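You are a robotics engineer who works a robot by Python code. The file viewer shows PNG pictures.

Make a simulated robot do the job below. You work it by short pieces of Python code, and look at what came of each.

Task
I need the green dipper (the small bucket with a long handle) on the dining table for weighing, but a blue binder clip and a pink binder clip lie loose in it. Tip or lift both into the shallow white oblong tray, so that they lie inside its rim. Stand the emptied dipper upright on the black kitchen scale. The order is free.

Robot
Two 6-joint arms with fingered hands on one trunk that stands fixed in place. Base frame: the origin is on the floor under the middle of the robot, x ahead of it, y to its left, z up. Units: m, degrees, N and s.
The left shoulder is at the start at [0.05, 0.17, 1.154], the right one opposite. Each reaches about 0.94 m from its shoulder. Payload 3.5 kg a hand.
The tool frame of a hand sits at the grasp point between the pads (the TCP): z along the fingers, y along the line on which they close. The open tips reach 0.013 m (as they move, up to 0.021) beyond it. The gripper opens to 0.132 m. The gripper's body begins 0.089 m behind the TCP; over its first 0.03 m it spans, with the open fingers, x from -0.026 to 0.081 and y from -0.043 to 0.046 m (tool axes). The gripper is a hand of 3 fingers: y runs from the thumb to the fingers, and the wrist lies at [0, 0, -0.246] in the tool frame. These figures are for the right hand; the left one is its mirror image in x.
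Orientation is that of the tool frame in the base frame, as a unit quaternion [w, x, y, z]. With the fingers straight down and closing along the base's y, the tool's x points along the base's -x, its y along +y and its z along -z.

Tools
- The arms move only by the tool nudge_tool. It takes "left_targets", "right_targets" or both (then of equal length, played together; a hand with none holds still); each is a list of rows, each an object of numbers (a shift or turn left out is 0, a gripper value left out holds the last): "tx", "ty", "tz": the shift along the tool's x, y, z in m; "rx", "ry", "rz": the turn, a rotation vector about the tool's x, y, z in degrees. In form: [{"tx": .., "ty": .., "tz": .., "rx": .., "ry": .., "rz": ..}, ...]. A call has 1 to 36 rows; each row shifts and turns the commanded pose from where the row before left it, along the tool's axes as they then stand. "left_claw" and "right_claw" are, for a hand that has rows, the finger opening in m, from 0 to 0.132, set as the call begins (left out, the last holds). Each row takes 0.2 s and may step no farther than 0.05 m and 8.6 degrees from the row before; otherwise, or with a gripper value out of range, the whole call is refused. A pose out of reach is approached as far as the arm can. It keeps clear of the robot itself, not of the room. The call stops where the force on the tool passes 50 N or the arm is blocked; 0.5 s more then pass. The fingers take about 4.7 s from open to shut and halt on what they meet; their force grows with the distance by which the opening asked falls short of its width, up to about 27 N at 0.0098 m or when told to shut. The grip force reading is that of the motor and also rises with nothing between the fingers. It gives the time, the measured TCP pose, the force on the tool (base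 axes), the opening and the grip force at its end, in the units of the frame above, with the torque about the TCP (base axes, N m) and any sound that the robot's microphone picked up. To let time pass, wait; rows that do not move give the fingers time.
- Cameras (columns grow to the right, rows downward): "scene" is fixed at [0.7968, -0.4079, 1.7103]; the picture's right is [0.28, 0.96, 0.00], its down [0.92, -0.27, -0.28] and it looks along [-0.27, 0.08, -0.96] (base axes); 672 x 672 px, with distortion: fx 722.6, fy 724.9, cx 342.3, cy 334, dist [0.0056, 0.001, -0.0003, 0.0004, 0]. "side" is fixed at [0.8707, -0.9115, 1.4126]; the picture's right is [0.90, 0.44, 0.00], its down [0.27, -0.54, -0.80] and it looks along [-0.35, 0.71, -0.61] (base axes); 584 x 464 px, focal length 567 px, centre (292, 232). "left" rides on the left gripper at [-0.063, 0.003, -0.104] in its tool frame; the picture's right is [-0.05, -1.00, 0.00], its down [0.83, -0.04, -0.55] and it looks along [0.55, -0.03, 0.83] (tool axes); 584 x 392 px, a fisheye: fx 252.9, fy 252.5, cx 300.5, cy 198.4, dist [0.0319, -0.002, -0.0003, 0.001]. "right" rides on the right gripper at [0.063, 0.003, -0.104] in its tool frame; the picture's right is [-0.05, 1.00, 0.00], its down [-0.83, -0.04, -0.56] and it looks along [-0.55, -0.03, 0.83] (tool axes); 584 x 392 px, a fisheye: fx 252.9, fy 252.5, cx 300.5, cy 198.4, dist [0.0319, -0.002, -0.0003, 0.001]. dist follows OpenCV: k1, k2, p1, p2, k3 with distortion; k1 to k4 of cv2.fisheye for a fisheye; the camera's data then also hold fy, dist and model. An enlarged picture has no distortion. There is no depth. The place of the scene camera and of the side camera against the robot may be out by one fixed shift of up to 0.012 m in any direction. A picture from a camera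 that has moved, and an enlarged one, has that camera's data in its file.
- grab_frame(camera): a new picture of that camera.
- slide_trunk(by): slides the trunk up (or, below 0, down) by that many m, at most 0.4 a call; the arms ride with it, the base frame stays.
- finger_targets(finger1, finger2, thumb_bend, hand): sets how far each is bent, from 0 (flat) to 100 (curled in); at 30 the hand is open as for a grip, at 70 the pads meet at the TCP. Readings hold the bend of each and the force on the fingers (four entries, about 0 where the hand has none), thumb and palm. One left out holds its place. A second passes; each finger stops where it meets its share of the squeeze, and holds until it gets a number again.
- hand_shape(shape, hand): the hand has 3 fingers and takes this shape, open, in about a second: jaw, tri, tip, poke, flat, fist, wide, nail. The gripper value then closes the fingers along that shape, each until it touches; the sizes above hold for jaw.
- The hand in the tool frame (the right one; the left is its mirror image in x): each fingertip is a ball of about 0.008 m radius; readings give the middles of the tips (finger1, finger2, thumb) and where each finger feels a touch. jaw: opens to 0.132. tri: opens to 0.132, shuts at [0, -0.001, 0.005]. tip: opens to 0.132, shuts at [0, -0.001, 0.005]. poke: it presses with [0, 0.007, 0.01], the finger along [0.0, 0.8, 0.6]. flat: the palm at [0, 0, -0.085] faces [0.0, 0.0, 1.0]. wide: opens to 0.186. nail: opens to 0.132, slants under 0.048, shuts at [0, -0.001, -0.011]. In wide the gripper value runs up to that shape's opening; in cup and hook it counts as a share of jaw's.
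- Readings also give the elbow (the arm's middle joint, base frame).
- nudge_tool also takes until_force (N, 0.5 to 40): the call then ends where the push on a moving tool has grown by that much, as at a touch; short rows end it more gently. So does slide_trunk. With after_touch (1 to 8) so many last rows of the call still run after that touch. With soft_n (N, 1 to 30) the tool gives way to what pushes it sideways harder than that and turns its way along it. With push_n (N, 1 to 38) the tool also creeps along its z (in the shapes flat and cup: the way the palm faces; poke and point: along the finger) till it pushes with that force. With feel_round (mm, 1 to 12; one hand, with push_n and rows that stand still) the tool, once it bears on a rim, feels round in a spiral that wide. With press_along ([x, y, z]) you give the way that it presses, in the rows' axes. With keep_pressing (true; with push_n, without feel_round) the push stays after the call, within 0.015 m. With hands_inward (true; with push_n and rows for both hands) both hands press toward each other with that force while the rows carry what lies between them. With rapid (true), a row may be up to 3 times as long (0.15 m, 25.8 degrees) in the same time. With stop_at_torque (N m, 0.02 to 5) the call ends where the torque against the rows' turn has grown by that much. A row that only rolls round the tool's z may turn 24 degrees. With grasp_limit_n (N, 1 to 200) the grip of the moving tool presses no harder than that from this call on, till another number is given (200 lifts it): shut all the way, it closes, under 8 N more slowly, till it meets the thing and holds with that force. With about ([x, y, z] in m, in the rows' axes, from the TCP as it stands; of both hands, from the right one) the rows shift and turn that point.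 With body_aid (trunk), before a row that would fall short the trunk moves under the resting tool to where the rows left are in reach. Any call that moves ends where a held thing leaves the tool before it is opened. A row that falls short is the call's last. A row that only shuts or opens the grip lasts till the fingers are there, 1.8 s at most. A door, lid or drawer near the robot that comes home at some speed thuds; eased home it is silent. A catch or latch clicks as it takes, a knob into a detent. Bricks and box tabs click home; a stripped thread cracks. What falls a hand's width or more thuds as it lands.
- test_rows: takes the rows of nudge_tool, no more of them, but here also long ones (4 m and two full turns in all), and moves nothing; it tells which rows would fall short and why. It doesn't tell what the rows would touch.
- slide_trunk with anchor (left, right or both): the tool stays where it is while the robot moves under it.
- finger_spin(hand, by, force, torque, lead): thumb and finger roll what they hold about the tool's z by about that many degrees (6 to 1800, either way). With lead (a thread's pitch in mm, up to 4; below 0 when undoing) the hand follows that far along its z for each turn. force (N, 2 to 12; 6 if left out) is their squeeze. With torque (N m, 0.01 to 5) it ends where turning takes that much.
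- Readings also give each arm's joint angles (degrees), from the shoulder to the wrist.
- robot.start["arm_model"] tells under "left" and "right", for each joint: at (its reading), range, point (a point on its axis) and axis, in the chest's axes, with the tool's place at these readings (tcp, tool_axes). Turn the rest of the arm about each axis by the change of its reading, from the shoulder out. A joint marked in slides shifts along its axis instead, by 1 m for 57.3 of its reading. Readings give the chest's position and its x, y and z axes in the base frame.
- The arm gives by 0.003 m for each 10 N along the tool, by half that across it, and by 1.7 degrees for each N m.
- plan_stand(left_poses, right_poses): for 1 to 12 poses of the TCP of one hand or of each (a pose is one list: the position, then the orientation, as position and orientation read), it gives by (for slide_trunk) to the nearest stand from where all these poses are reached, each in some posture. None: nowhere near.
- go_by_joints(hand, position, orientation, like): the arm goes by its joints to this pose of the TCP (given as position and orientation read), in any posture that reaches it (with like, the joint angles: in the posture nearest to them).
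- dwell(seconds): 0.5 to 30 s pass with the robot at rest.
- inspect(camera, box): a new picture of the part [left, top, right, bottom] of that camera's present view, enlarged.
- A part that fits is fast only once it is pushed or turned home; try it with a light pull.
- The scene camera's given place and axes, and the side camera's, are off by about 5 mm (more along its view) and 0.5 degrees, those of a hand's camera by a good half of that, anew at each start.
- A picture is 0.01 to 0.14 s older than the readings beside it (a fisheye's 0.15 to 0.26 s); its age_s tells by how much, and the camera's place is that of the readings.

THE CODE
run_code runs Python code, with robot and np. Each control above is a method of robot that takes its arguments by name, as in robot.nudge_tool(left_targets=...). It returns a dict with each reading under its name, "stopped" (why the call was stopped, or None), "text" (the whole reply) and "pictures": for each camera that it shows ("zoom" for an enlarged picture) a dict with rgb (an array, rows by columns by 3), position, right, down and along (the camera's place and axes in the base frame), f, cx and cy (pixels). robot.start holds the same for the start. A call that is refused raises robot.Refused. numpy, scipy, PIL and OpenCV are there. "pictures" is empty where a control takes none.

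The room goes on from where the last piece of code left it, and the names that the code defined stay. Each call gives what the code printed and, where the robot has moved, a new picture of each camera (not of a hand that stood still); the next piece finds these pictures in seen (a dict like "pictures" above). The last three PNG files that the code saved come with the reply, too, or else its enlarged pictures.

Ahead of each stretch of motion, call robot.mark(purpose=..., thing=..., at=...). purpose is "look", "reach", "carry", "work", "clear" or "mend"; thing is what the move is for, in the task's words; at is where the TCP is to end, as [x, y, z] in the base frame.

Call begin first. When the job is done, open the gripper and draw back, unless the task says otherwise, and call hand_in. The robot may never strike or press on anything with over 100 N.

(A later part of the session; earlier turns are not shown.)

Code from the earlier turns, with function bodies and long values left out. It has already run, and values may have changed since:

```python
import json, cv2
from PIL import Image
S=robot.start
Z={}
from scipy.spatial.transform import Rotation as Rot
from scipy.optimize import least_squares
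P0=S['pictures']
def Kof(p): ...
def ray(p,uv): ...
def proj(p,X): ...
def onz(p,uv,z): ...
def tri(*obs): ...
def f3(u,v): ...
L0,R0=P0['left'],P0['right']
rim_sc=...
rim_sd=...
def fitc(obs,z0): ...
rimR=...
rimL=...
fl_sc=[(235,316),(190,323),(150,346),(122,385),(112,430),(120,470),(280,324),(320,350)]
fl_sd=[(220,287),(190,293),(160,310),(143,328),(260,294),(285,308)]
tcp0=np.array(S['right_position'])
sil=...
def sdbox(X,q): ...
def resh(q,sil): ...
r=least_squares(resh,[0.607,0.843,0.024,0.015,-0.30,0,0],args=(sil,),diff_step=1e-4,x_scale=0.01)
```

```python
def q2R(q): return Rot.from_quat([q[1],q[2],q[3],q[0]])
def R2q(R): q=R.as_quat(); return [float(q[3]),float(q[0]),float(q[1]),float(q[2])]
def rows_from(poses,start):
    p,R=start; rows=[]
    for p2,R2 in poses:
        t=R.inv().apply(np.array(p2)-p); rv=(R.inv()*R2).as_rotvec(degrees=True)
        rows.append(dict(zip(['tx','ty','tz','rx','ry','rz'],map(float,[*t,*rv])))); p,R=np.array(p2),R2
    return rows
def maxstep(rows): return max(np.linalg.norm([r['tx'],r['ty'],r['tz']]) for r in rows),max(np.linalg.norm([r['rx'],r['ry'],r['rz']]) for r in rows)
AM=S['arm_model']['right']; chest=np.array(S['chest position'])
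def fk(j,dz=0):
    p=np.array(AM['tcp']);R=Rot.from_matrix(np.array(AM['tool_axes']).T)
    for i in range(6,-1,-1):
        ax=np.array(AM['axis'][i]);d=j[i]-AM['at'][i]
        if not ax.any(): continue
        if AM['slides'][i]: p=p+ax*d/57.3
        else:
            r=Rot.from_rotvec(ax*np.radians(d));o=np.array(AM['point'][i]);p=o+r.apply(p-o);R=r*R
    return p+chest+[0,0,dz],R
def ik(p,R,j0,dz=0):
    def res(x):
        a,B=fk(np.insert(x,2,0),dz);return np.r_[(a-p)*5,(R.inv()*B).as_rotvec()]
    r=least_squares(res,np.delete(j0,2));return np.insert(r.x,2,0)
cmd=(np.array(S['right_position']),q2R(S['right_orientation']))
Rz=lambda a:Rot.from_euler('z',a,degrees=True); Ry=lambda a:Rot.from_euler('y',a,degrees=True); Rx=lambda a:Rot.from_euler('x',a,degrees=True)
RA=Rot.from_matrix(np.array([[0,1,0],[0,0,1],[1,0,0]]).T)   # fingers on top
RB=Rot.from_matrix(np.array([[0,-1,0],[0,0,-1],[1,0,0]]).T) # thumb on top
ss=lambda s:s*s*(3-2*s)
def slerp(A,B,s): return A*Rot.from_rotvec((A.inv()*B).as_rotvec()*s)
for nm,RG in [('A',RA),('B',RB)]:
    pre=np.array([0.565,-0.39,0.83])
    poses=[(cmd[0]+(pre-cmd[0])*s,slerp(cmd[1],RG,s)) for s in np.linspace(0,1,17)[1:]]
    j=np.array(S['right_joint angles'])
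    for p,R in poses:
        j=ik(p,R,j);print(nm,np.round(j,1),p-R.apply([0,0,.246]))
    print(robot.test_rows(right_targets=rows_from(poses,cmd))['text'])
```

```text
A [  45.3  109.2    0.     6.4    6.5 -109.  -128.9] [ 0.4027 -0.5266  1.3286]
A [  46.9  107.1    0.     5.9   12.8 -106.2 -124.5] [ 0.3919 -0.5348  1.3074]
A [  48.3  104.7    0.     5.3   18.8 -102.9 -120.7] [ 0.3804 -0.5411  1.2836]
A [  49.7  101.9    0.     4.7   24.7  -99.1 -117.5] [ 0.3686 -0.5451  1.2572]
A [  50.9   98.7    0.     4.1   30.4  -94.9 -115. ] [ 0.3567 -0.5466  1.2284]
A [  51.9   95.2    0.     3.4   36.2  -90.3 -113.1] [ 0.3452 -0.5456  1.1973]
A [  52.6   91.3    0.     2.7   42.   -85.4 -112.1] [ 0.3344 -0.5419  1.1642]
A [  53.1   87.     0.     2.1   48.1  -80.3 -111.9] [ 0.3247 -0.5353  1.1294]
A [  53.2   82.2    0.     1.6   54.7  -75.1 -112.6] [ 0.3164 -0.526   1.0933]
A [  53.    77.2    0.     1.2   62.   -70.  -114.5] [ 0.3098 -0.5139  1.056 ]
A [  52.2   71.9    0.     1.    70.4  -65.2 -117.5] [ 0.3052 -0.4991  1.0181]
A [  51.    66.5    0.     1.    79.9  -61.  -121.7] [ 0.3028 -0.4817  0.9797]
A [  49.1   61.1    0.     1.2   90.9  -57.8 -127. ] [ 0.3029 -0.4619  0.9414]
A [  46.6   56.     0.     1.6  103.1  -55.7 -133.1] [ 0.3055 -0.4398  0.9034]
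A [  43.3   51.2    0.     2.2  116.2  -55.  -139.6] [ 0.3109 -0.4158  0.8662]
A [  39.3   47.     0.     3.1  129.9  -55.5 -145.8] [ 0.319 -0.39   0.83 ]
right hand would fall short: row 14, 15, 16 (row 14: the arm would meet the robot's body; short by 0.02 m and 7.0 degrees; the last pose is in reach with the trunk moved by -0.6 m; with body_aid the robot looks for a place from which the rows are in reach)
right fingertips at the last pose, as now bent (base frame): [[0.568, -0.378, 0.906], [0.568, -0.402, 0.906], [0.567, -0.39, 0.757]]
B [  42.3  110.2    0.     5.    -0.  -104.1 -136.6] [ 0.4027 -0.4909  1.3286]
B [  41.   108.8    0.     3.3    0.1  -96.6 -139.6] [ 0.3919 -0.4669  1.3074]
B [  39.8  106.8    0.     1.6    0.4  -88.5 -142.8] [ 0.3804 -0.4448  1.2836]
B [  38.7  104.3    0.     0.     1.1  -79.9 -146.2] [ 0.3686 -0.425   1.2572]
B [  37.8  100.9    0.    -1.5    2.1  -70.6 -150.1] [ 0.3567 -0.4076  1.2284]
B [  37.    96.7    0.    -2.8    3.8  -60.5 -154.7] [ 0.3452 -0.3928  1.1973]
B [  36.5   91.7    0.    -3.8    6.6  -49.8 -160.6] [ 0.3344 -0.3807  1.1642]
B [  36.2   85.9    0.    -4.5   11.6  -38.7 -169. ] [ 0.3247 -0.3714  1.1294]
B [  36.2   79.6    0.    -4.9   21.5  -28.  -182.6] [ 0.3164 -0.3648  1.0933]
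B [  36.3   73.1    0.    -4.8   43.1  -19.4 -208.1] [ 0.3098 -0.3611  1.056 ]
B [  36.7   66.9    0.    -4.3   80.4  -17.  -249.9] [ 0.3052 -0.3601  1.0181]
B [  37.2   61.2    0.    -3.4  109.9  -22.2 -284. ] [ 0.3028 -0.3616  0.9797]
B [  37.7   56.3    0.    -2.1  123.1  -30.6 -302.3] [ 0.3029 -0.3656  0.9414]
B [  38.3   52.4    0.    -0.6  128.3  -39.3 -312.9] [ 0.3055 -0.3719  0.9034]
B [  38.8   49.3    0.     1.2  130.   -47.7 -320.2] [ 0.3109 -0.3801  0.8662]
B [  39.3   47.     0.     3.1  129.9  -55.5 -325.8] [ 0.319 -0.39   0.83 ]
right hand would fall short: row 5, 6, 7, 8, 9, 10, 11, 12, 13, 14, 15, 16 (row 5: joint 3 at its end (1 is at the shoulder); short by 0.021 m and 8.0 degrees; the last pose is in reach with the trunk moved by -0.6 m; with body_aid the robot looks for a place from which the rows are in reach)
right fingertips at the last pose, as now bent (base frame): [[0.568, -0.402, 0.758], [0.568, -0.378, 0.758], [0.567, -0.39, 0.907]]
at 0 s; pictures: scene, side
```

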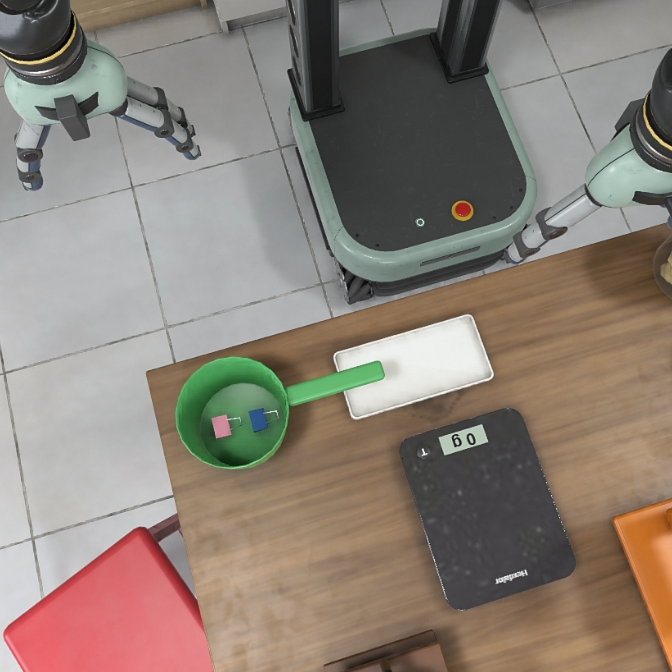

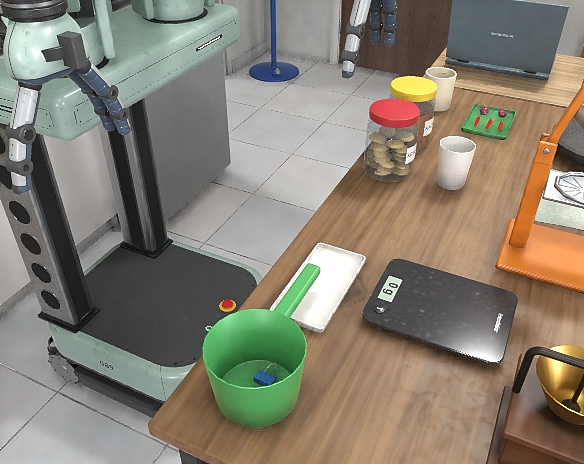

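```python
AM=S['arm_model']['left']
cmd=(np.array(S['left_position']),q2R(S['left_orientation']))
for nm,RG0 in [('A',RA),('B',RB)]:
  for eps in [15]:
    RG=Rz(-eps)*RG0
    pre=np.array([0.62,-0.385,0.83])-RG.apply([0,0,0.06])
    poses=[(cmd[0]+(pre-cmd[0])*s,slerp(cmd[1],RG,s)) for s in np.linspace(0,1,25)[1:]]
    poses+=[(pre+RG.apply([0,0,d]),RG) for d in (0.02,0.04,0.052)]
    j=np.array(S['left_joint angles'])
    for i,(p,R) in enumerate(poses):
        j=ik(p,R,j);print(nm,i+1,np.round(j,1),p-R.apply([0,0,.246]))
    print(robot.test_rows(left_targets=rows_from(poses,cmd))['text'])
```

```text
A 1 [ -29.3  107.4    0.    13.7   -4.  -105.6  114.8] [ 0.5979 -0.1372  1.3505]
A 2 [ -31.7  106.4    0.    13.2   -7.9 -102.8  113. ] [ 0.5805 -0.1574  1.3365]
A 3 [-34.1 105.2   0.   12.7 -11.8 -99.9 111.4] [ 0.5628 -0.1766  1.3213]
A 4 [-36.4 103.8   0.   12.2 -15.6 -96.9 110.1] [ 0.5448 -0.1947  1.3047]
A 5 [-38.7 102.3   0.   11.7 -19.4 -93.9 109. ] [ 0.5267 -0.2117  1.287 ]
A 6 [-40.9 100.7   0.   11.3 -23.3 -90.8 108.2] [ 0.5087 -0.2274  1.268 ]
A 7 [-43.1  98.9   0.   10.9 -27.1 -87.7 107.6] [ 0.4908 -0.2419  1.248 ]
A 8 [-45.1  97.    0.   10.5 -31.1 -84.6 107.2] [ 0.4733 -0.255   1.2268]
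A 9 [-47.1  94.9   0.   10.2 -35.1 -81.5 107.1] [ 0.4562 -0.2669  1.2047]
A 10 [-49.   92.7   0.   10.  -39.2 -78.4 107.2] [ 0.4397 -0.2774  1.1818]
A 11 [-50.7  90.4   0.    9.7 -43.4 -75.4 107.5] [ 0.4238 -0.2867  1.158 ]
A 12 [-52.3  88.    0.    9.6 -47.8 -72.5 108.1] [ 0.4088 -0.2946  1.1336]
A 13 [-53.8  85.6   0.    9.5 -52.4 -69.7 109. ] [ 0.3948 -0.3012  1.1085]
A 14 [-55.2  83.1   0.    9.4 -57.2 -67.1 110.1] [ 0.3818 -0.3065  1.0831]
A 15 [-56.4  80.5   0.    9.5 -62.2 -64.6 111.5] [ 0.3699 -0.3107  1.0573]
A 16 [-57.4  78.    0.    9.5 -67.5 -62.3 113. ] [ 0.3592 -0.3136  1.0312]
A 17 [-58.3  75.4   0.    9.7 -72.9 -60.2 114.8] [ 0.3499 -0.3155  1.0051]
A 18 [-59.1  72.9   0.    9.9 -78.7 -58.4 116.7] [ 0.3419 -0.3164  0.979 ]
A 19 [-59.6  70.4   0.   10.2 -84.6 -56.8 118.8] [ 0.3353 -0.3164  0.9531]
A 20 [-60.   68.    0.   10.5 -90.8 -55.5 121. ] [ 0.3302 -0.3155  0.9275]
A 21 [-60.3  65.7   0.   10.9 -97.1 -54.4 123.2] [ 0.3265 -0.3139  0.9022]
A 22 [ -60.4   63.5    0.    11.4 -103.6  -53.5  125.5] [ 0.3243 -0.3117  0.8775]
A 23 [ -60.3   61.4    0.    11.9 -110.2  -52.9  127.7] [ 0.3236 -0.3089  0.8534]
A 24 [ -60.    59.5    0.    12.4 -116.9  -52.5  129.8] [ 0.3244 -0.3058  0.83  ]
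A 25 [ -58.6   60.1    0.    13.1 -117.6  -51.1  129.8] [ 0.3437 -0.311   0.83  ]
A 26 [ -57.2   60.7    0.    13.9 -118.3  -49.8  129.8] [ 0.3631 -0.3162  0.83  ]
A 27 [ -56.5   61.1    0.    14.3 -118.7  -49.   129.8] [ 0.3747 -0.3193  0.83  ]
left hand would fall short: row 20, 21, 22, 23, 24 (row 20: the arm would meet the robot's body; short by 0.016 m and 5.0 degrees; the last pose is in reach with the trunk moved by -0.1 m; with body_aid the robot looks for a place from which the rows are in reach)
left fingertips at the last pose, as now bent (base frame): [[0.613, -0.395, 0.905], [0.62, -0.372, 0.905], [0.615, -0.383, 0.756]]
B 1 [ -27.2  107.6    0.    13.2    1.6 -104.   120. ] [ 0.6018 -0.1133  1.3505]
B 2 [-27.6 106.8   0.   12.3   3.  -99.5 123.1] [ 0.5885 -0.1111  1.3368]
B 3 [-28.  105.8   0.   11.3   4.2 -94.7 126.1] [ 0.5747 -0.1095  1.3219]
B 4 [-28.6 104.7   0.   10.4   5.1 -89.7 129. ] [ 0.5605 -0.1086  1.3058]
B 5 [-29.3 103.4   0.    9.4   5.7 -84.4 131.9] [ 0.5461 -0.1084  1.2887]
B 6 [-30.1 101.9   0.    8.5   6.1 -78.9 134.9] [ 0.5315 -0.1091  1.2704]
B 7 [-31.  100.2   0.    7.6   6.2 -73.1 137.9] [ 0.5168 -0.1107  1.2511]
B 8 [-32.1  98.3   0.    6.8   5.9 -67.2 141.1] [ 0.502  -0.1132  1.2308]
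B 9 [-33.2  96.1   0.    6.1   5.3 -60.9 144.7] [ 0.4873 -0.1168  1.2095]
B 10 [-34.6  93.8   0.    5.4   4.1 -54.5 148.6] [ 0.4728 -0.1214  1.1874]
B 11 [-36.   91.2   0.    4.9   2.3 -48.  153.2] [ 0.4585 -0.1271  1.1644]
B 12 [-37.6  88.5   0.    4.5  -0.6 -41.4 158.7] [ 0.4444 -0.134   1.1408]
B 13 [-39.3  85.7   0.    4.2  -5.1 -34.9 165.9] [ 0.4308 -0.142   1.1164]
B 14 [-41.1  82.7   0.    4.1 -12.1 -28.7 175.5] [ 0.4176 -0.1512  1.0915]
B 15 [-43.   79.8   0.    4.2 -23.1 -23.4 189.3] [ 0.4049 -0.1616  1.066 ]
B 16 [-45.   76.8   0.    4.4 -39.9 -19.7 209. ] [ 0.3928 -0.1731  1.0402]
B 17 [-47.   74.    0.    4.9 -61.4 -18.5 233.3] [ 0.3814 -0.1858  1.014 ]
B 18 [-49.1  71.2   0.    5.5 -81.6 -20.4 256.4] [ 0.3707 -0.1997  0.9876]
B 19 [-51.1  68.7   0.    6.3 -96.  -24.4 273.8] [ 0.3608 -0.2148  0.9611]
B 20 [ -53.1   66.4    0.     7.3 -105.1  -29.6  285.8] [ 0.3517 -0.2309  0.9346]
B 21 [ -55.    64.3    0.     8.4 -110.5  -35.2  294.3] [ 0.3435 -0.2482  0.9081]
B 22 [ -56.8   62.4    0.     9.6 -113.9  -41.   300.7] [ 0.3362 -0.2664  0.8818]
B 23 [ -58.5   60.8    0.    11.  -115.8  -46.8  305.7] [ 0.3298 -0.2856  0.8557]
B 24 [ -60.1   59.5    0.    12.4 -116.9  -52.5  309.8] [ 0.3244 -0.3058  0.83  ]
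B 25 [ -58.6   60.1    0.    13.1 -117.6  -51.1  309.8] [ 0.3437 -0.311   0.83  ]
B 26 [ -57.2   60.7    0.    13.9 -118.3  -49.8  309.8] [ 0.3631 -0.3162  0.83  ]
B 27 [ -56.5   61.1    0.    14.3 -118.7  -49.   309.8] [ 0.3747 -0.3193  0.83  ]
left hand would fall short: row 15, 16, 17, 18, 19, 20, 21, 22, 23, 24 (row 15: joint 6 at its end (1 is at the shoulder); short by 0.017 m and 5.0 degrees; the last pose is in reach with the trunk moved by -0.1 m; with body_aid the robot looks for a place from which the rows are in reach)
left fingertips at the last pose, as now bent (base frame): [[0.619, -0.372, 0.758], [0.613, -0.395, 0.758], [0.615, -0.383, 0.907]]
at 0 s; pictures: scene, side
```

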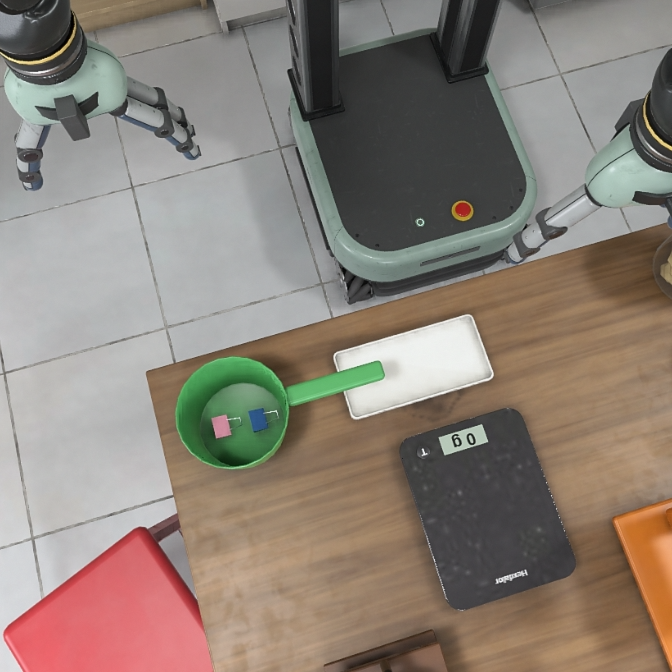

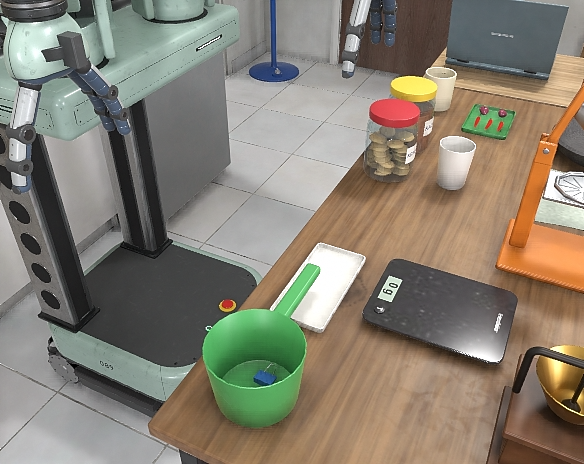

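```python
EPS=10
RG=Rz(-EPS)*RA
C0=np.array([0.6195,-0.4905,0.745])      # dipper base centre
G=np.array([0.619,-0.386,0.829])         # handle middle at the pinch
TG=G-RG.apply([0,0,0.008])
pre=TG-RG.apply([0,0,0.055])
def bez(P,s):
    P=[np.array(p,float) for p in P]
    while len(P)>1: P=[a+(b-a)*s for a,b in zip(P,P[1:])]
    return P[0]
def ease(n,a=0.25):
    t=(np.arange(n)+0.5)/n; v=np.minimum(1,np.minimum(t,1-t)/a); return np.cumsum(v)/v.sum()
DZ=-0.12
p0=np.array(S['left_position'])+[0,0,DZ]; Rs=q2R(S['left_orientation'])
def approach(p0):
    return [(bez([p0,p0+[-0.03,-0.09,-0.04],pre+[-0.035,0.03,0.015],pre],s),slerp(Rs,RG,s)) for s in ease(20)]
poses=approach(p0)
def clear_dipper(X):
    X=np.atleast_2d(X)
    r=np.hypot(X[:,0]-C0[0],X[:,1]-C0[1])-0.068; dz=X[:,2]-0.846
    b=np.hypot(np.maximum(r,0),np.maximum(dz,0))
    a=np.abs(X-[0.619,-0.36,0.83])-[0.012,0.062,0.009]
    return min(b.min(),np.linalg.norm(np.maximum(a,0),axis=1).min())
handpts=lambda w:np.array([[sx*0.02,sy*(w/2+k),0.021] for sx in(-1,1) for sy in(-1,1) for k in (0,0.016)]+[[sx*0.028,sy*0.065,-0.045] for sx in(-1,1) for sy in(-1,1)]+[[-0.081,0,-0.089],[-0.081,0,-0.12]])
j=np.array(S['left_joint angles'])
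rt=np.array(S['right_position'])+[0,0.075,DZ-0.005]
allp=poses+[(TG,RG)]
# dipper frame -> TCP
lip0=C0+[0,-0.068,0.101]
def from_lip(lip,phi,yaw=0):
    D=Rz(yaw)*Rx(phi); return np.array(lip)+D.apply(TG-lip0),D*RG
allp+=[(TG+[0,0,0.05],RG),from_lip([0.612,-0.36,0.85],35),from_lip([0.61,-0.27,0.81],65),from_lip([0.61,-0.22,0.78],90),from_lip([0.61,-0.21,0.765],110),from_lip([0.61,-0.19,0.765],135),from_lip([0.65,-0.22,0.84],90),from_lip([0.76,-0.26,0.88],40,8),from_lip([0.84,-0.283,0.89],0,15),from_lip([0.84,-0.283,0.862],0,15)]
allp+=[(allp[-1][0]-allp[-1][1].apply([0,0,0.06]),allp[-1][1])]
for i,(p,R) in enumerate(allp):
    j=ik(p,R,j,DZ);w=p-R.apply([0,0,.246]);H=p+R.apply(handpts(0.06))
    print(i+1,np.round(j,1),p,'wrist',w,'d_right %.3f clr %.3f zmin %.3f'%(np.linalg.norm(w-rt),clear_dipper(H),H[:,2].min()))
print(maxstep(rows_from(poses,(p0,Rs))))
print(robot.test_rows(left_targets=rows_from(allp,(p0,Rs)))['text'])
print('orange post foot',onz(P0['side'],(517,246),0.765))
```

```text
1 [ -27.3  108.3    0.    14.1   -0.7 -108.   116.6] [ 0.6141 -0.1179  0.9963] wrist [ 0.6119 -0.1197  1.2423] d_right 0.463 clr 0.191 zmin 0.975
2 [ -28.5  108.1    0.    13.9   -2.6 -107.1  115.7] [ 0.6122 -0.1234  0.9937] wrist [ 0.6033 -0.1306  1.2395] d_right 0.450 clr 0.185 zmin 0.971
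3 [ -30.6  107.8    0.    13.6   -5.8 -105.5  114.3] [ 0.609  -0.1328  0.9891] wrist [ 0.5886 -0.1485  1.2338] d_right 0.428 clr 0.175 zmin 0.963
4 [ -33.6  107.1    0.    13.1  -10.3 -103.1  112.7] [ 0.6041 -0.1464  0.982 ] wrist [ 0.5673 -0.1731  1.2238] d_right 0.397 clr 0.159 zmin 0.953
5 [-37.4 105.8   0.   12.6 -16.  -99.9 110.9] [ 0.5976 -0.1644  0.9718] wrist [ 0.5389 -0.2034  1.2075] d_right 0.356 clr 0.139 zmin 0.938
6 [-41.6 104.    0.   12.  -22.3 -96.2 109.5] [ 0.59   -0.1851  0.9593] wrist [ 0.5068 -0.235   1.1854] d_right 0.309 clr 0.115 zmin 0.921
7 [-45.6 101.7   0.   11.5 -28.6 -92.4 108.5] [ 0.5824 -0.2061  0.946 ] wrist [ 0.4747 -0.2639  1.1595] d_right 0.263 clr 0.092 zmin 0.904
8 [-49.5  99.1   0.   11.  -34.9 -88.6 107.9] [ 0.5749 -0.2271  0.9321] wrist [ 0.4435 -0.2896  1.1304] d_right 0.219 clr 0.070 zmin 0.886
9 [-53.   96.2   0.   10.7 -41.3 -84.9 107.7] [ 0.5679 -0.2478  0.9179] wrist [ 0.4139 -0.3119  1.0987] d_right 0.179 clr 0.054 zmin 0.869
10 [-56.1  93.    0.   10.5 -47.7 -81.3 107.8] [ 0.5615 -0.2681  0.9037] wrist [ 0.3866 -0.3303  1.0651] d_right 0.145 clr 0.046 zmin 0.852
11 [-58.8  89.7   0.   10.4 -54.3 -77.7 108.1] [ 0.5559 -0.2875  0.8898] wrist [ 0.3622 -0.3446  1.0304] d_right 0.122 clr 0.043 zmin 0.837
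12 [-61.   86.3   0.   10.4 -61.1 -74.3 108.5] [ 0.5514 -0.3059  0.8766] wrist [ 0.3415 -0.3546  0.9952] d_right 0.114 clr 0.041 zmin 0.823
13 [-62.6  83.    0.   10.4 -68.1 -70.9 109.1] [ 0.5483 -0.3229  0.8644] wrist [ 0.3249 -0.3603  0.9603] d_right 0.120 clr 0.043 zmin 0.810
14 [-63.7  79.8   0.   10.5 -75.4 -67.5 109.8] [ 0.5468 -0.3383  0.8533] wrist [ 0.3131 -0.3616  0.9266] d_right 0.137 clr 0.045 zmin 0.800
15 [-64.2  76.7   0.   10.5 -83.  -64.  110.7] [ 0.547  -0.3517  0.8439] wrist [ 0.3064 -0.3586  0.8949] d_right 0.157 clr 0.043 zmin 0.785
16 [-64.   74.1   0.   10.5 -90.3 -60.8 111.7] [ 0.5489 -0.3619  0.8369] wrist [ 0.3052 -0.3521  0.8686] d_right 0.176 clr 0.040 zmin 0.775
17 [-63.5  72.3   0.   10.5 -96.4 -58.2 112.8] [ 0.5517 -0.3685  0.8327] wrist [ 0.3074 -0.3448  0.85  ] d_right 0.190 clr 0.037 zmin 0.769
18 [ -62.9   71.1    0.    10.5 -100.9  -56.4  113.7] [ 0.5544 -0.3724  0.8304] wrist [ 0.3109 -0.3383  0.8379] d_right 0.200 clr 0.034 zmin 0.766
19 [ -62.4   70.4    0.    10.5 -103.8  -55.2  114.3] [ 0.5563 -0.3744  0.8293] wrist [ 0.3136 -0.3339  0.8312] d_right 0.206 clr 0.033 zmin 0.764
20 [ -62.2   70.1    0.    10.5 -104.7  -54.8  114.5] [ 0.557  -0.3751  0.829 ] wrist [ 0.3147 -0.3323  0.829 ] d_right 0.208 clr 0.033 zmin 0.764
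21 [ -58.1   71.2    0.    12.4 -106.1  -50.8  114.5] [ 0.6111 -0.3846  0.829 ] wrist [ 0.3689 -0.3419  0.829 ] d_right 0.183 clr 0.015 zmin 0.764
22 [ -58.1   75.6    0.    11.6 -102.6  -49.7  109. ] [ 0.6111 -0.3846  0.879 ] wrist [ 0.3689 -0.3419  0.879 ] d_right 0.146 clr 0.000 zmin 0.814
23 [-47.8  81.    0.    2.8 -92.  -39.4  62.6] [ 0.6036 -0.2078  0.9358] wrist [ 0.3614 -0.1728  0.9603] d_right 0.274 clr 0.106 zmin 0.871
24 [-47.1  85.7   0.    2.  -81.4 -42.8  21.9] [ 0.6016 -0.1811  0.9604] wrist [ 0.3594 -0.1631  0.9991] d_right 0.285 clr 0.136 zmin 0.902
25 [-50.4  85.6   0.    3.8 -80.6 -50.2  -2.7] [ 0.6016 -0.203   0.9539] wrist [ 0.3594 -0.203   0.9966] d_right 0.245 clr 0.104 zmin 0.890
26 [-54.8  83.7   0.    6.8 -82.9 -57.7 -18.7] [ 0.6016 -0.2535  0.9342] wrist [ 0.3594 -0.2681  0.9744] d_right 0.182 clr 0.058 zmin 0.874
27 [-58.3  80.    0.   10.2 -86.9 -64.7 -37.7] [ 0.6016 -0.3009  0.9   ] wrist [ 0.3594 -0.3311  0.9302] d_right 0.131 clr 0.012 zmin 0.840
28 [-46.9  92.6   0.    5.2 -74.2 -48.4 -12.6] [ 0.6416 -0.203   1.0139] wrist [ 0.3994 -0.203   1.0566] d_right 0.252 clr 0.159 zmin 0.950
29 [-33.5  87.    0.    6.  -83.  -33.9  46.2] [ 0.7316 -0.1184  0.9788] wrist [ 0.4872 -0.1197  1.0062] d_right 0.332 clr 0.153 zmin 0.916
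30 [ -32.1   74.5    0.    10.4 -109.4  -39.8  114.6] [ 0.7869 -0.1172  0.873 ] wrist [ 0.5418 -0.1386  0.873 ] d_right 0.345 clr 0.105 zmin 0.808
31 [ -32.1   72.     0.    10.9 -112.2  -40.7  118.3] [ 0.7869 -0.1172  0.845 ] wrist [ 0.5418 -0.1386  0.845 ] d_right 0.355 clr 0.100 zmin 0.780
32 [ -36.    70.5    0.     8.4 -111.   -44.7  118.3] [ 0.7271 -0.1224  0.845 ] wrist [ 0.4821 -0.1439  0.845 ] d_right 0.333 clr 0.085 zmin 0.780
(np.float64(0.026285412285133442), np.float64(8.395463888023357))
left hand would fall short: row 20, 21 (row 20: the arm would meet the robot's body; short by 0.004 m and 3.0 degrees; another posture of the arm reaches the last pose; with body_aid the robot looks for a place from which the rows are in reach)
left fingertips at the last pose, as now bent (base frame): [[0.732, -0.133, 1.04], [0.73, -0.109, 1.04], [0.73, -0.122, 0.891]]
orange post foot [ 0.881  -0.0053  0.765 ]
at 0 s; pictures: scene, side
```

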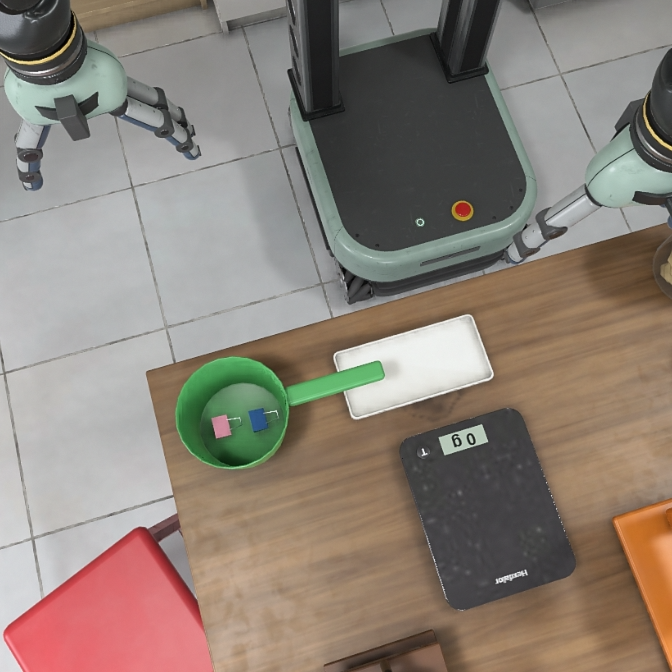

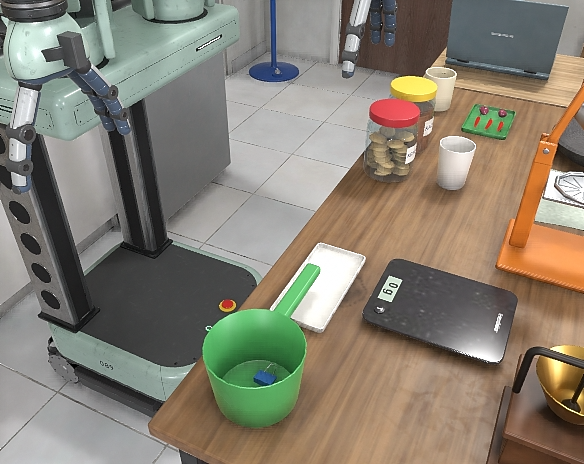

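```python
EPS=12; DZ=-0.15
RG=Rz(-EPS)*RA
TG=G-RG.apply([0,0,0.008]); pre=TG-RG.apply([0,0,0.055])
p0=np.array(S['left_position'])+[0,0,DZ]
def approach(p0):
    return [(bez([p0,p0+[-0.025,-0.08,-0.04],pre+[-0.03,0.04,0.015],pre],s),slerp(Rs,RG,s)) for s in ease(21)]
poses=approach(p0)
allp=poses+[(TG,RG),(TG+[0,0,0.05],RG),from_lip([0.612,-0.38,0.85],35),from_lip([0.61,-0.28,0.81],65),from_lip([0.61,-0.22,0.78],90),from_lip([0.61,-0.21,0.765],110),from_lip([0.61,-0.19,0.765],145),from_lip([0.65,-0.22,0.84],90),from_lip([0.76,-0.26,0.88],40,8),from_lip([0.84,-0.283,0.89],0,15),from_lip([0.84,-0.283,0.86],0,15)]
allp+=[(allp[-1][0]-allp[-1][1].apply([0,0,0.06]),allp[-1][1])]
print(maxstep(rows_from(poses,(p0,Rs))),min(clear_dipper(p+R.apply(handpts(0.06))) for p,R in poses))
t=robot.test_rows(left_targets=rows_from(allp,(p0,Rs)))['text'];print(t)
if 'fall short' not in t:
    robot.mark(purpose='reach',thing='green dipper',at=TG.tolist())
    r=robot.slide_trunk(by=DZ);print(r['text'])
```

```text
(np.float64(0.02300430130911201), np.float64(8.067155880004647)) 0.03195628345069918
every row is in reach
left fingertips at the last pose, as now bent (base frame): [[0.732, -0.131, 1.068], [0.73, -0.107, 1.068], [0.73, -0.119, 0.919]]
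t: 2.5
left_position: [0.6144, -0.1156, 0.9676]
left_orientation: [0.0, 0.0, 1.0, 0.001]
left_contact_force: [-0.4, 0.7, 0.5]
left_ft_torque: [0.0, 0.01, 0.0]
left_width: 0.1319
left_grip_force: 0.1
left_shape: jaw
left_bend: [30.0, 30.0, 30.0]
left_finger forces: [0.0, 0.0, 0.1, 0.1, 0.1, 0.0]
left_fingertips: [[-0.0122, 0.0739, 0.0052], [0.0127, 0.0744, 0.0048], [-0.0002, -0.0759, 0.0044]]
left_joint angles: [-26.9, 108.4, 0.0, 14.1, -0.1, -108.4, 116.9]
left_elbow: [0.5281, -0.0699, 1.1854]
right_position: [0.4112, -0.5165, 0.9517]
right_orientation: [0.0, 0.0, 1.0, 0.001]
right_contact_force: [-0.2, -0.1, 0.3]
right_ft_torque: [0.01, 0.06, -0.01]
right_width: 0.132
right_grip_force: 0.0
right_shape: jaw
right_bend: [30.0, 30.0, 30.0]
right_finger forces: [0.0, 0.1, 0.0, 0.0, 0.0, 0.0]
right_fingertips: [[0.0123, 0.0741, 0.005], [-0.0128, 0.0745, 0.0046], [-0.0003, -0.0749, 0.0039]]
right_joint angles: [43.9, 111.3, 0.0, 6.7, 0.0, -111.3, -133.9]
right_elbow: [0.3411, -0.4543, 1.1632]
trunk travel left (down, up): [-0.489, 0.221]
chest position: [0.0001, -0.0003, 1.0043]
chest axes: [[1.0, 0.0, -0.0001], [0.0, 1.0, 0.0007], [0.0001, -0.0007, 1.0]]
at 3 s; pictures: scene, right, left, side
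```

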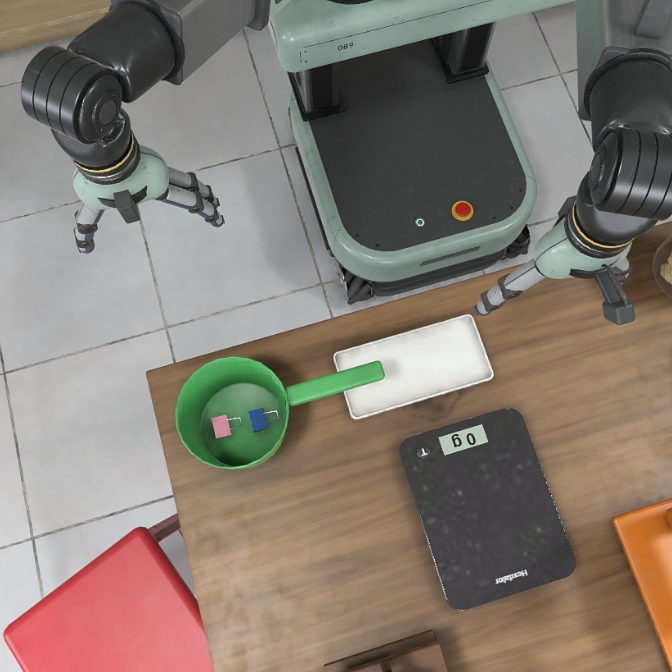

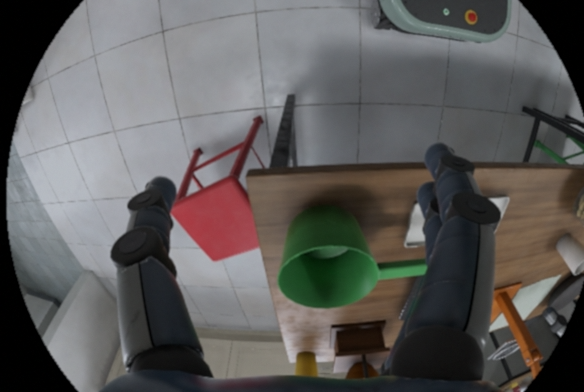

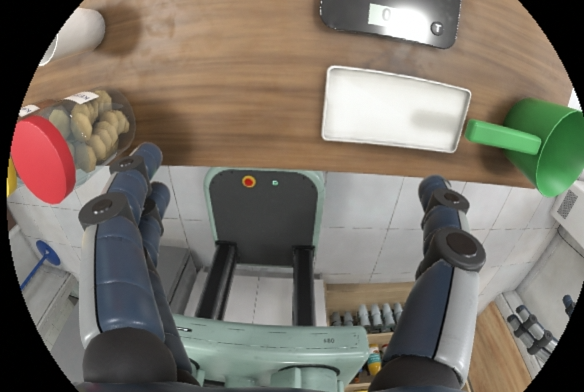

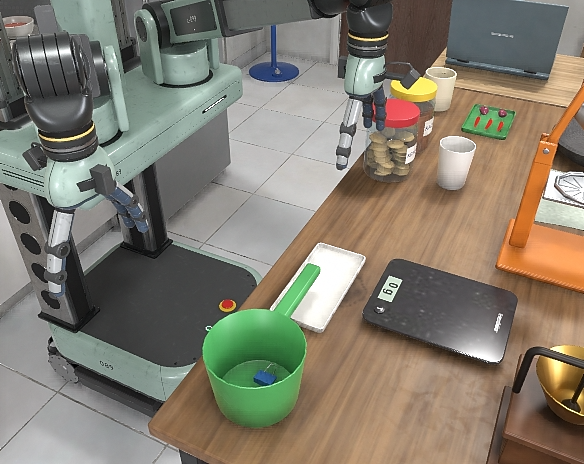

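```python
P1=dict(seen)
Z['L1']=robot.inspect(camera='left',box=[300,0,584,210])['pictures']['zoom']
Z['R1']=robot.inspect(camera='right',box=[230,150,450,320])['pictures']['zoom']
cmd=(p0,Rs)
rp0=np.array(r['right_position']);RR=q2R(S['right_orientation'])
rposes=[(rp0+np.array([-0.04,-0.10,0])*s,RR) for s in list(ease(10))+[1]*11]
lrows=rows_from(poses,cmd);rrows=rows_from(rposes,(rp0,RR))
t=robot.test_rows(left_targets=lrows,right_targets=rrows)['text'];print(t)
def show(r):
    print('stopped',r['stopped'],'t',r['t'])
    print('\n'.join(l for l in r['text'].split('\n') if not l.startswith(('right_','chest','trunk','t:'))))
if 'fall short' not in t:
    robot.mark(purpose='reach',thing='green dipper',at=TG.tolist())
    r=robot.nudge_tool(left_targets=lrows,right_targets=rrows,left_claw=0.05);show(r);cmd=poses[-1]
print(cmd[0],R2q(cmd[1]))
```

```text
every row is in reach
left fingertips at the last pose, as now bent (base frame): [[0.559, -0.385, 0.904], [0.564, -0.361, 0.904], [0.561, -0.373, 0.755]]
right fingertips at the last pose, as now bent (base frame): [[0.359, -0.543, 0.948], [0.383, -0.543, 0.948], [0.371, -0.692, 0.949]]
stopped None t 7.8
left_position: [0.5584, -0.3724, 0.8306]
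left_orientation: [0.548, 0.549, 0.446, 0.446]
left_contact_force: [-0.1, -0.8, 0.2]
left_ft_torque: [-0.05, 0.01, -0.04]
left_width: 0.0501
left_grip_force: 0.0
left_shape: jaw
left_bend: [55.0, 55.0, 55.0]
left_finger forces: [0.0, 0.0, 0.1, 0.0, 0.1, 0.0]
left_fingertips: [[-0.0121, 0.0325, 0.0046], [0.0117, 0.032, 0.0051], [0.0, -0.034, 0.004]]
left_joint angles: [-61.5, 72.7, 0.0, 9.5, -104.1, -51.9, 112.2]
left_elbow: [0.2695, -0.2353, 0.8626]
left joints allow a turn about the tool's z of: [280.0, -60.0]
right joints allow a turn about the tool's z of: [310.0, -20.0]
[ 0.5574 -0.3729  0.829 ] [0.5495251793179635, 0.5495251793179635, 0.4449967160503098, 0.44499671605030994]
at 8 s; pictures: scene, right, left, side, 025_zoom.png, 026_zoom.png
```

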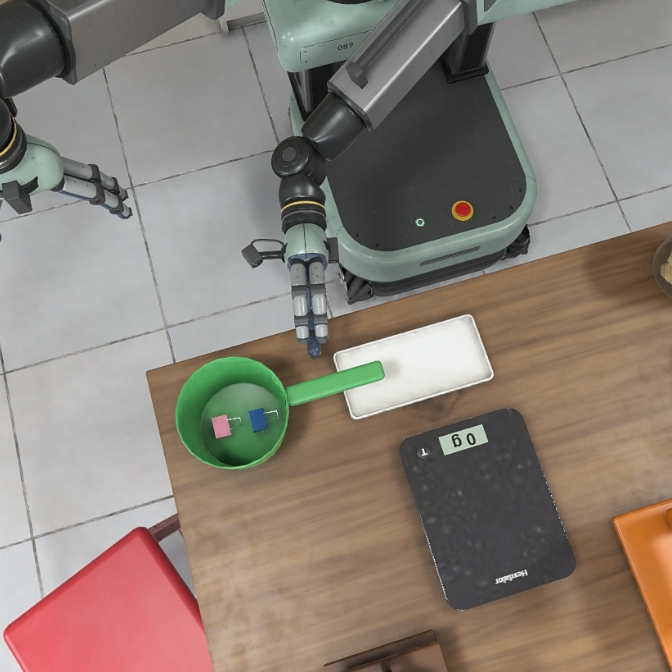

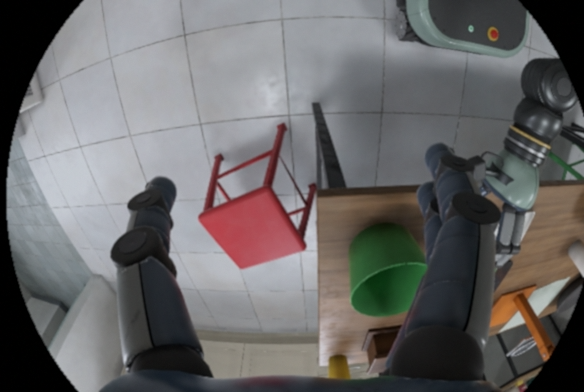

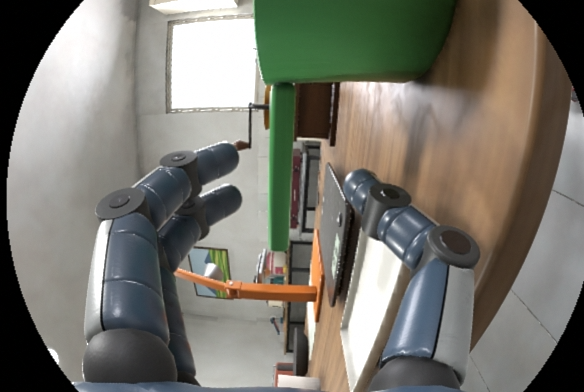

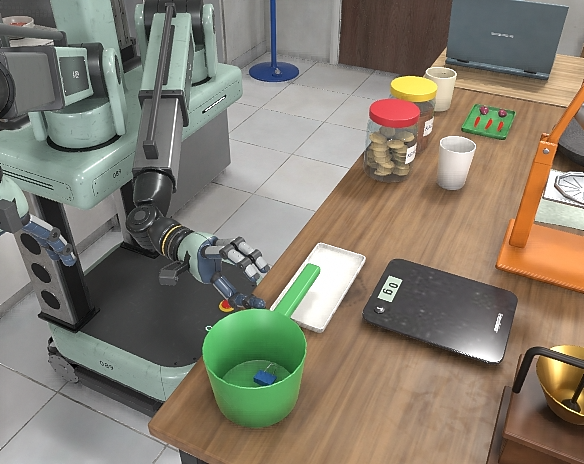

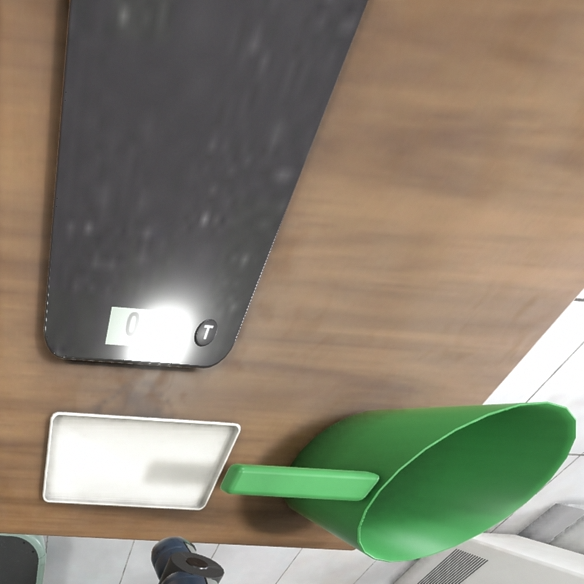

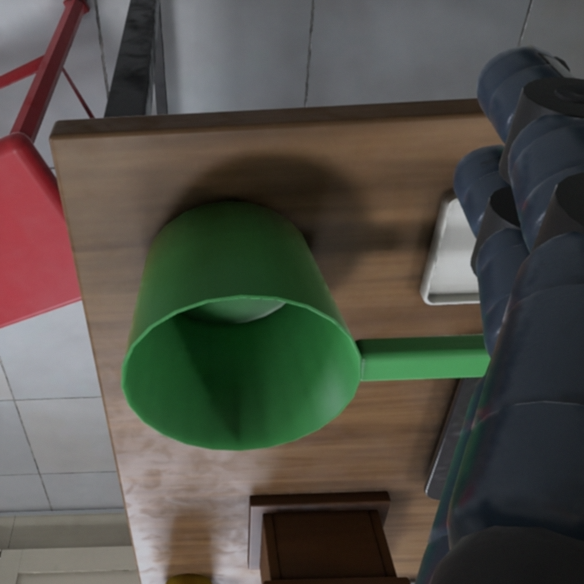

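```python
P2=dict(seen); r2=r
def meas(r): return np.array(r['left_position']),q2R(r['left_orientation'])
def onx(p,uv,x):
    o,d=ray(p,uv); return o+d*(x-o[0])/d[0]
def green(rgb):
    a=rgb.astype(int); return (a[...,1]-np.maximum(a[...,0],a[...,2]))>15
m=green(P2['left']['rgb'])
for v in range(95,246,25):
    u=np.where(m[v,255:310])[0]+255
    print(v,u.min(),u.max(),onx(P2['left'],(u.min()-.5,v),0.611),onx(P2['left'],(u.max()+.5,v),0.611))
p,R=meas(r); tips=p+R.apply(r['left_fingertips']); print(tips,proj(P2['left'],tips))
print('L1 handle edges',[onz(Z['L1'],uv,0.833) for uv in [(260,465),(350,470),(260,495),(350,500)]])
print('R1 handle edges',[onz(Z['R1'],uv,0.831) for uv in [(400,338),(400,380),(470,336),(470,378)]])
print('L1 tray',[onz(Z['L1'],uv,0.756) for uv in [(50,411),(242,423),(205,511),(42,502)]])
print('T',tri((Z['L1'],(207,331)),(Z['t2'],(379,58)),(P2['left'],(339,221))))
Z['a1']=robot.inspect(camera='scene',box=[260,300,390,430])['pictures']['zoom']
Z['a2']=robot.inspect(camera='side',box=[215,230,335,325])['pictures']['zoom']
def draw(p,X,name,sc=1):
    im=cv2.resize(p['rgb'],None,fx=sc,fy=sc,interpolation=cv2.INTER_CUBIC).copy()
    for u,v in proj(p,X):
        if abs(u)<5000 and abs(v)<5000: cv2.circle(im,(int(round((u+.5)*sc-.5)),int(round((v+.5)*sc-.5))),2,(255,0,0),-1)
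    Image.fromarray(im).save(name)
OFF=np.array([0.012,-0.0005,-0.006])
draw(Z['a1'],tips-OFF,'a1.png');draw(Z['a2'],tips-OFF,'a2.png');draw(P2['left'],tips,'a3.png',2)
```

```text
95 271 294 [ 0.611  -0.4163  0.8503] [ 0.611  -0.4168  0.8347]
120 270 293 [ 0.611  -0.3996  0.8505] [ 0.611  -0.4002  0.8346]
145 268 292 [ 0.611  -0.3826  0.8515] [ 0.611  -0.3832  0.8345]
170 268 290 [ 0.611  -0.3649  0.8512] [ 0.611  -0.3656  0.8352]
195 267 289 [ 0.611  -0.3462  0.8518] [ 0.611  -0.3469  0.8352]
220 267 289 [ 0.611  -0.326   0.8519] [ 0.611  -0.3268  0.8346]
245 268 287 [ 0.611  -0.3037  0.8513] [ 0.611  -0.3046  0.8355]
[[ 0.5605 -0.3852  0.8631]
 [ 0.5658 -0.362   0.8626]
 [ 0.5623 -0.3732  0.7966]] [[232.3591 156.8009]
 [237.2293 196.9268]
 [363.5933 184.7397]]
L1 handle edges [array([ 0.6318, -0.325 ,  0.833 ]), array([ 0.6318, -0.4067,  0.833 ]), array([ 0.6056, -0.34  ,  0.833 ]), array([ 0.6054, -0.4272,  0.833 ])]
R1 handle edges [array([ 0.6106, -0.3962,  0.831 ]), array([ 0.649 , -0.3898,  0.831 ]), array([ 0.6111, -0.356 ,  0.831 ]), array([ 0.6493, -0.347 ,  0.831 ])]
L1 tray [array([ 0.6586, -0.1443,  0.756 ]), array([ 0.6582, -0.35  ,  0.756 ]), array([ 0.5588, -0.3546,  0.756 ]), array([ 0.5597, -0.1457,  0.756 ])]
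T (array([ 0.7254, -0.2701,  0.7734]), [0.0007, 0.0008, 0.0002])
at 8 s; pictures: a1.png, a2.png, a3.png
```

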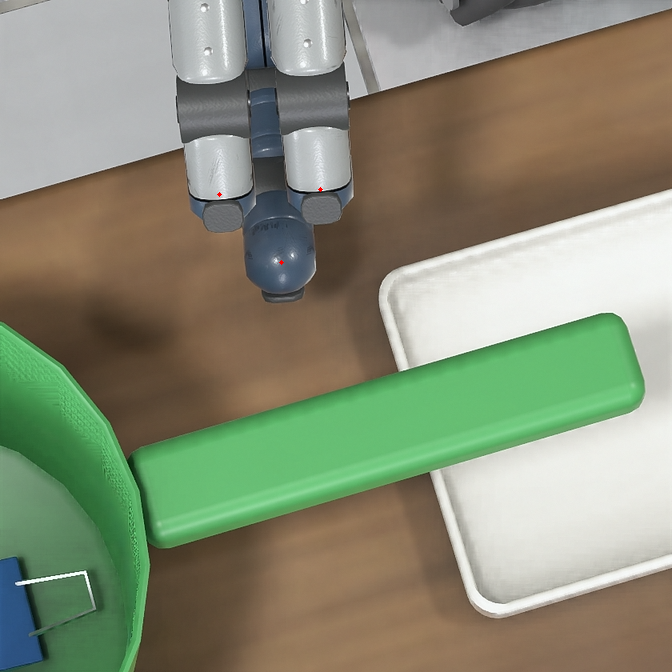

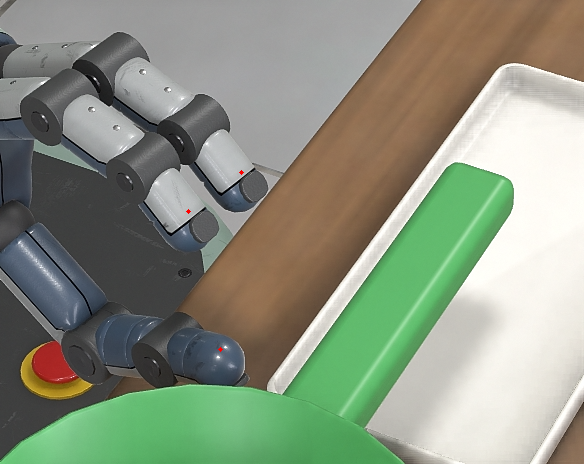

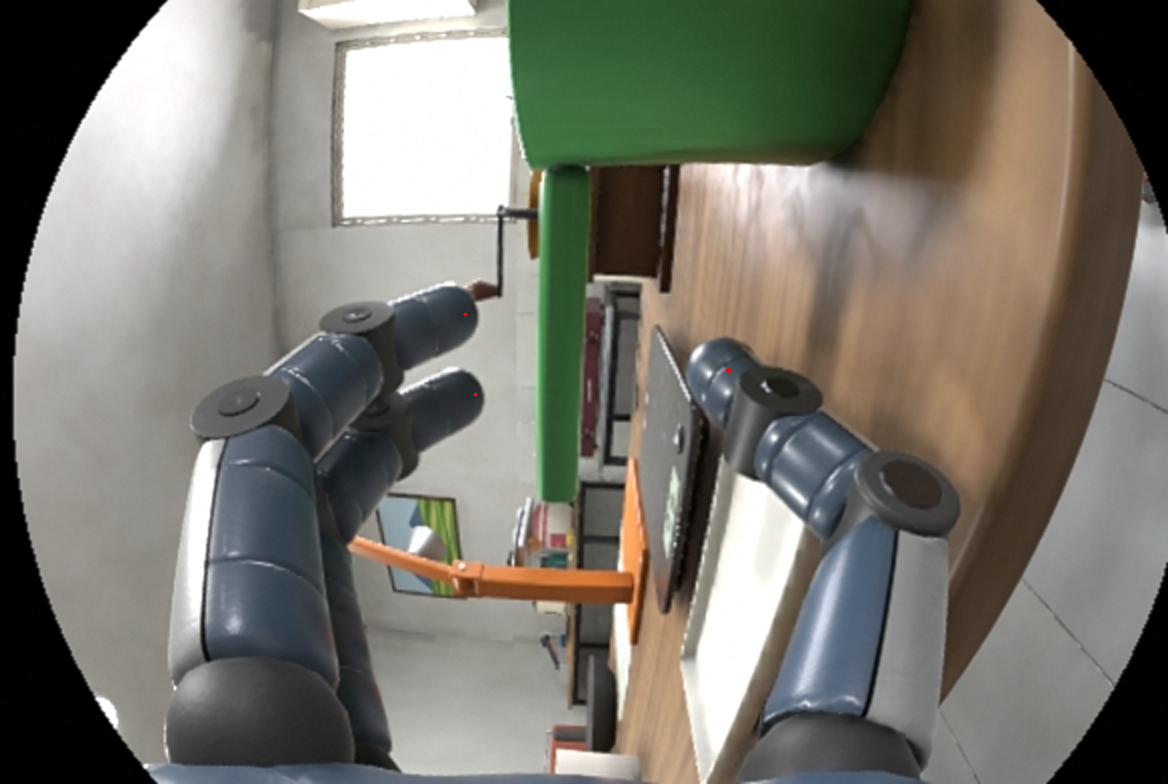

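```python
offs=[]
for T,a,b in zip(tips,[(219,195),(319,189),(280,258)],[(187,226),(238,186),(216,363)]):
    X,e=tri((Z['a1'],a),(Z['a2'],b));offs.append(T-X);print(T-X,e)
OFF=np.mean(offs,0);print(OFF)
rr=least_squares(lambda q:resh(np.r_[q,0],sil),[0.607,0.843,0.024,0.015,-0.30,0],diff_step=1e-4,x_scale=0.01);print(rr.x,np.abs(rr.fun).max())
print('handle middle',np.array([rr.x[0],-0.386,rr.x[1]-rr.x[3]/2])+OFF)
for T,uv in zip(tips,[(449,312),(456,396),(720,370)]):
    o,d=ray(P2['left'],((uv[0]+.5)/2-.5,(uv[1]+.5)/2-.5));print(T-(o+d*((T-o)@d)))
print('R1',[onz(Z['R1'],uv,0.839) for uv in [(400,359),(470,357)]])
```

```text
[ 0.0132 -0.0008  0.0002] [0.0005, 0.0005]
[ 0.0135 -0.0006  0.0001] [0.0003, 0.0003]
[ 0.0145 -0.001   0.0012] [0.0004, 0.0004]
[ 0.0138 -0.0008  0.0005]
[ 0.6065  0.8433  0.0236  0.0153 -0.2985 -0.0032] 0.0007367754262032214
handle middle [ 0.6203 -0.3868  0.8362]
[ 0.001   0.0007 -0.0038]
[ 0.0015 -0.0001 -0.0049]
[-0.0004 -0.0003 -0.0019]
R1 [array([ 0.6192, -0.3974,  0.839 ]), array([ 0.6196, -0.3574,  0.839 ])]
at 8 s; pictures: none, as the robot has not moved
```

```python
G=np.array([0.6205,-0.386,0.838])
TG=G-RG.apply([0,-0.0009,0.0045])-np.array([0.0005,0,0.001])
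poses=[(bez([cmd[0],cmd[0]+[0.015,-0.004,0.009],TG-RG.apply([0,0,0.025]),TG],s),RG) for s in ease(7,0.35)]
robot.mark(purpose='reach',thing='green dipper',at=TG.tolist())
r=robot.nudge_tool(left_targets=rows_from(poses,cmd),left_claw=0.034);cmd=poses[-1];show(r)
if r['stopped'] is None and np.linalg.norm(r['left_contact_force'])<3:
    r=robot.nudge_tool(left_targets=[{}]*3,left_claw=0.0);show(r)
```

```text
stopped None t 9.5
left_position: [0.6169, -0.3841, 0.8385]
left_orientation: [0.548, 0.548, 0.446, 0.447]
left_contact_force: [-0.6, -0.2, 0.3]
left_ft_torque: [0.01, -0.01, 0.0]
left_width: 0.0336
left_grip_force: 0.0
left_shape: jaw
left_bend: [60.0, 60.0, 60.0]
left_finger forces: [0.1, 0.0, 0.1, 0.1, 0.0, 0.0]
left_fingertips: [[-0.0117, 0.0256, 0.0049], [0.0125, 0.0246, 0.0054], [-0.0001, -0.0253, 0.0038]]
left_joint angles: [-57.2, 74.5, 0.0, 11.6, -104.6, -47.5, 111.2]
left_elbow: [0.3225, -0.2523, 0.866]
left joints allow a turn about the tool's z of: [280.0, -60.0]
stopped None t 11.3
left_position: [0.6166, -0.3844, 0.8384]
left_orientation: [0.548, 0.548, 0.446, 0.447]
left_contact_force: [0.1, -0.2, -0.1]
left_mean force: [0.07, 0.01, 0.3]
left_ft_torque: [-0.01, -0.05, 0.02]
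left_width: 0.0112
left_grip_force: 27.2
left_shape: jaw
left_bend: [67.0, 67.0, 66.0]
left_finger forces: [13.0, 13.1, 0.0, 0.0, 26.3, 0.0]
left_fingertips: [[-0.0118, 0.013, 0.005], [0.0116, 0.0131, 0.0055], [0.0001, -0.0138, 0.004]]
left_touch: [[-0.0123, 0.0085, 0.0048], [0.012, 0.0075, 0.0051], [0.0005, -0.008, 0.0044]]
left_joint angles: [-57.2, 74.5, 0.0, 11.6, -104.7, -47.5, 111.3]
left_elbow: [0.3225, -0.2523, 0.866]
left joints allow a turn about the tool's z of: [280.0, -60.0]
at 11 s; pictures: scene, left, side
```

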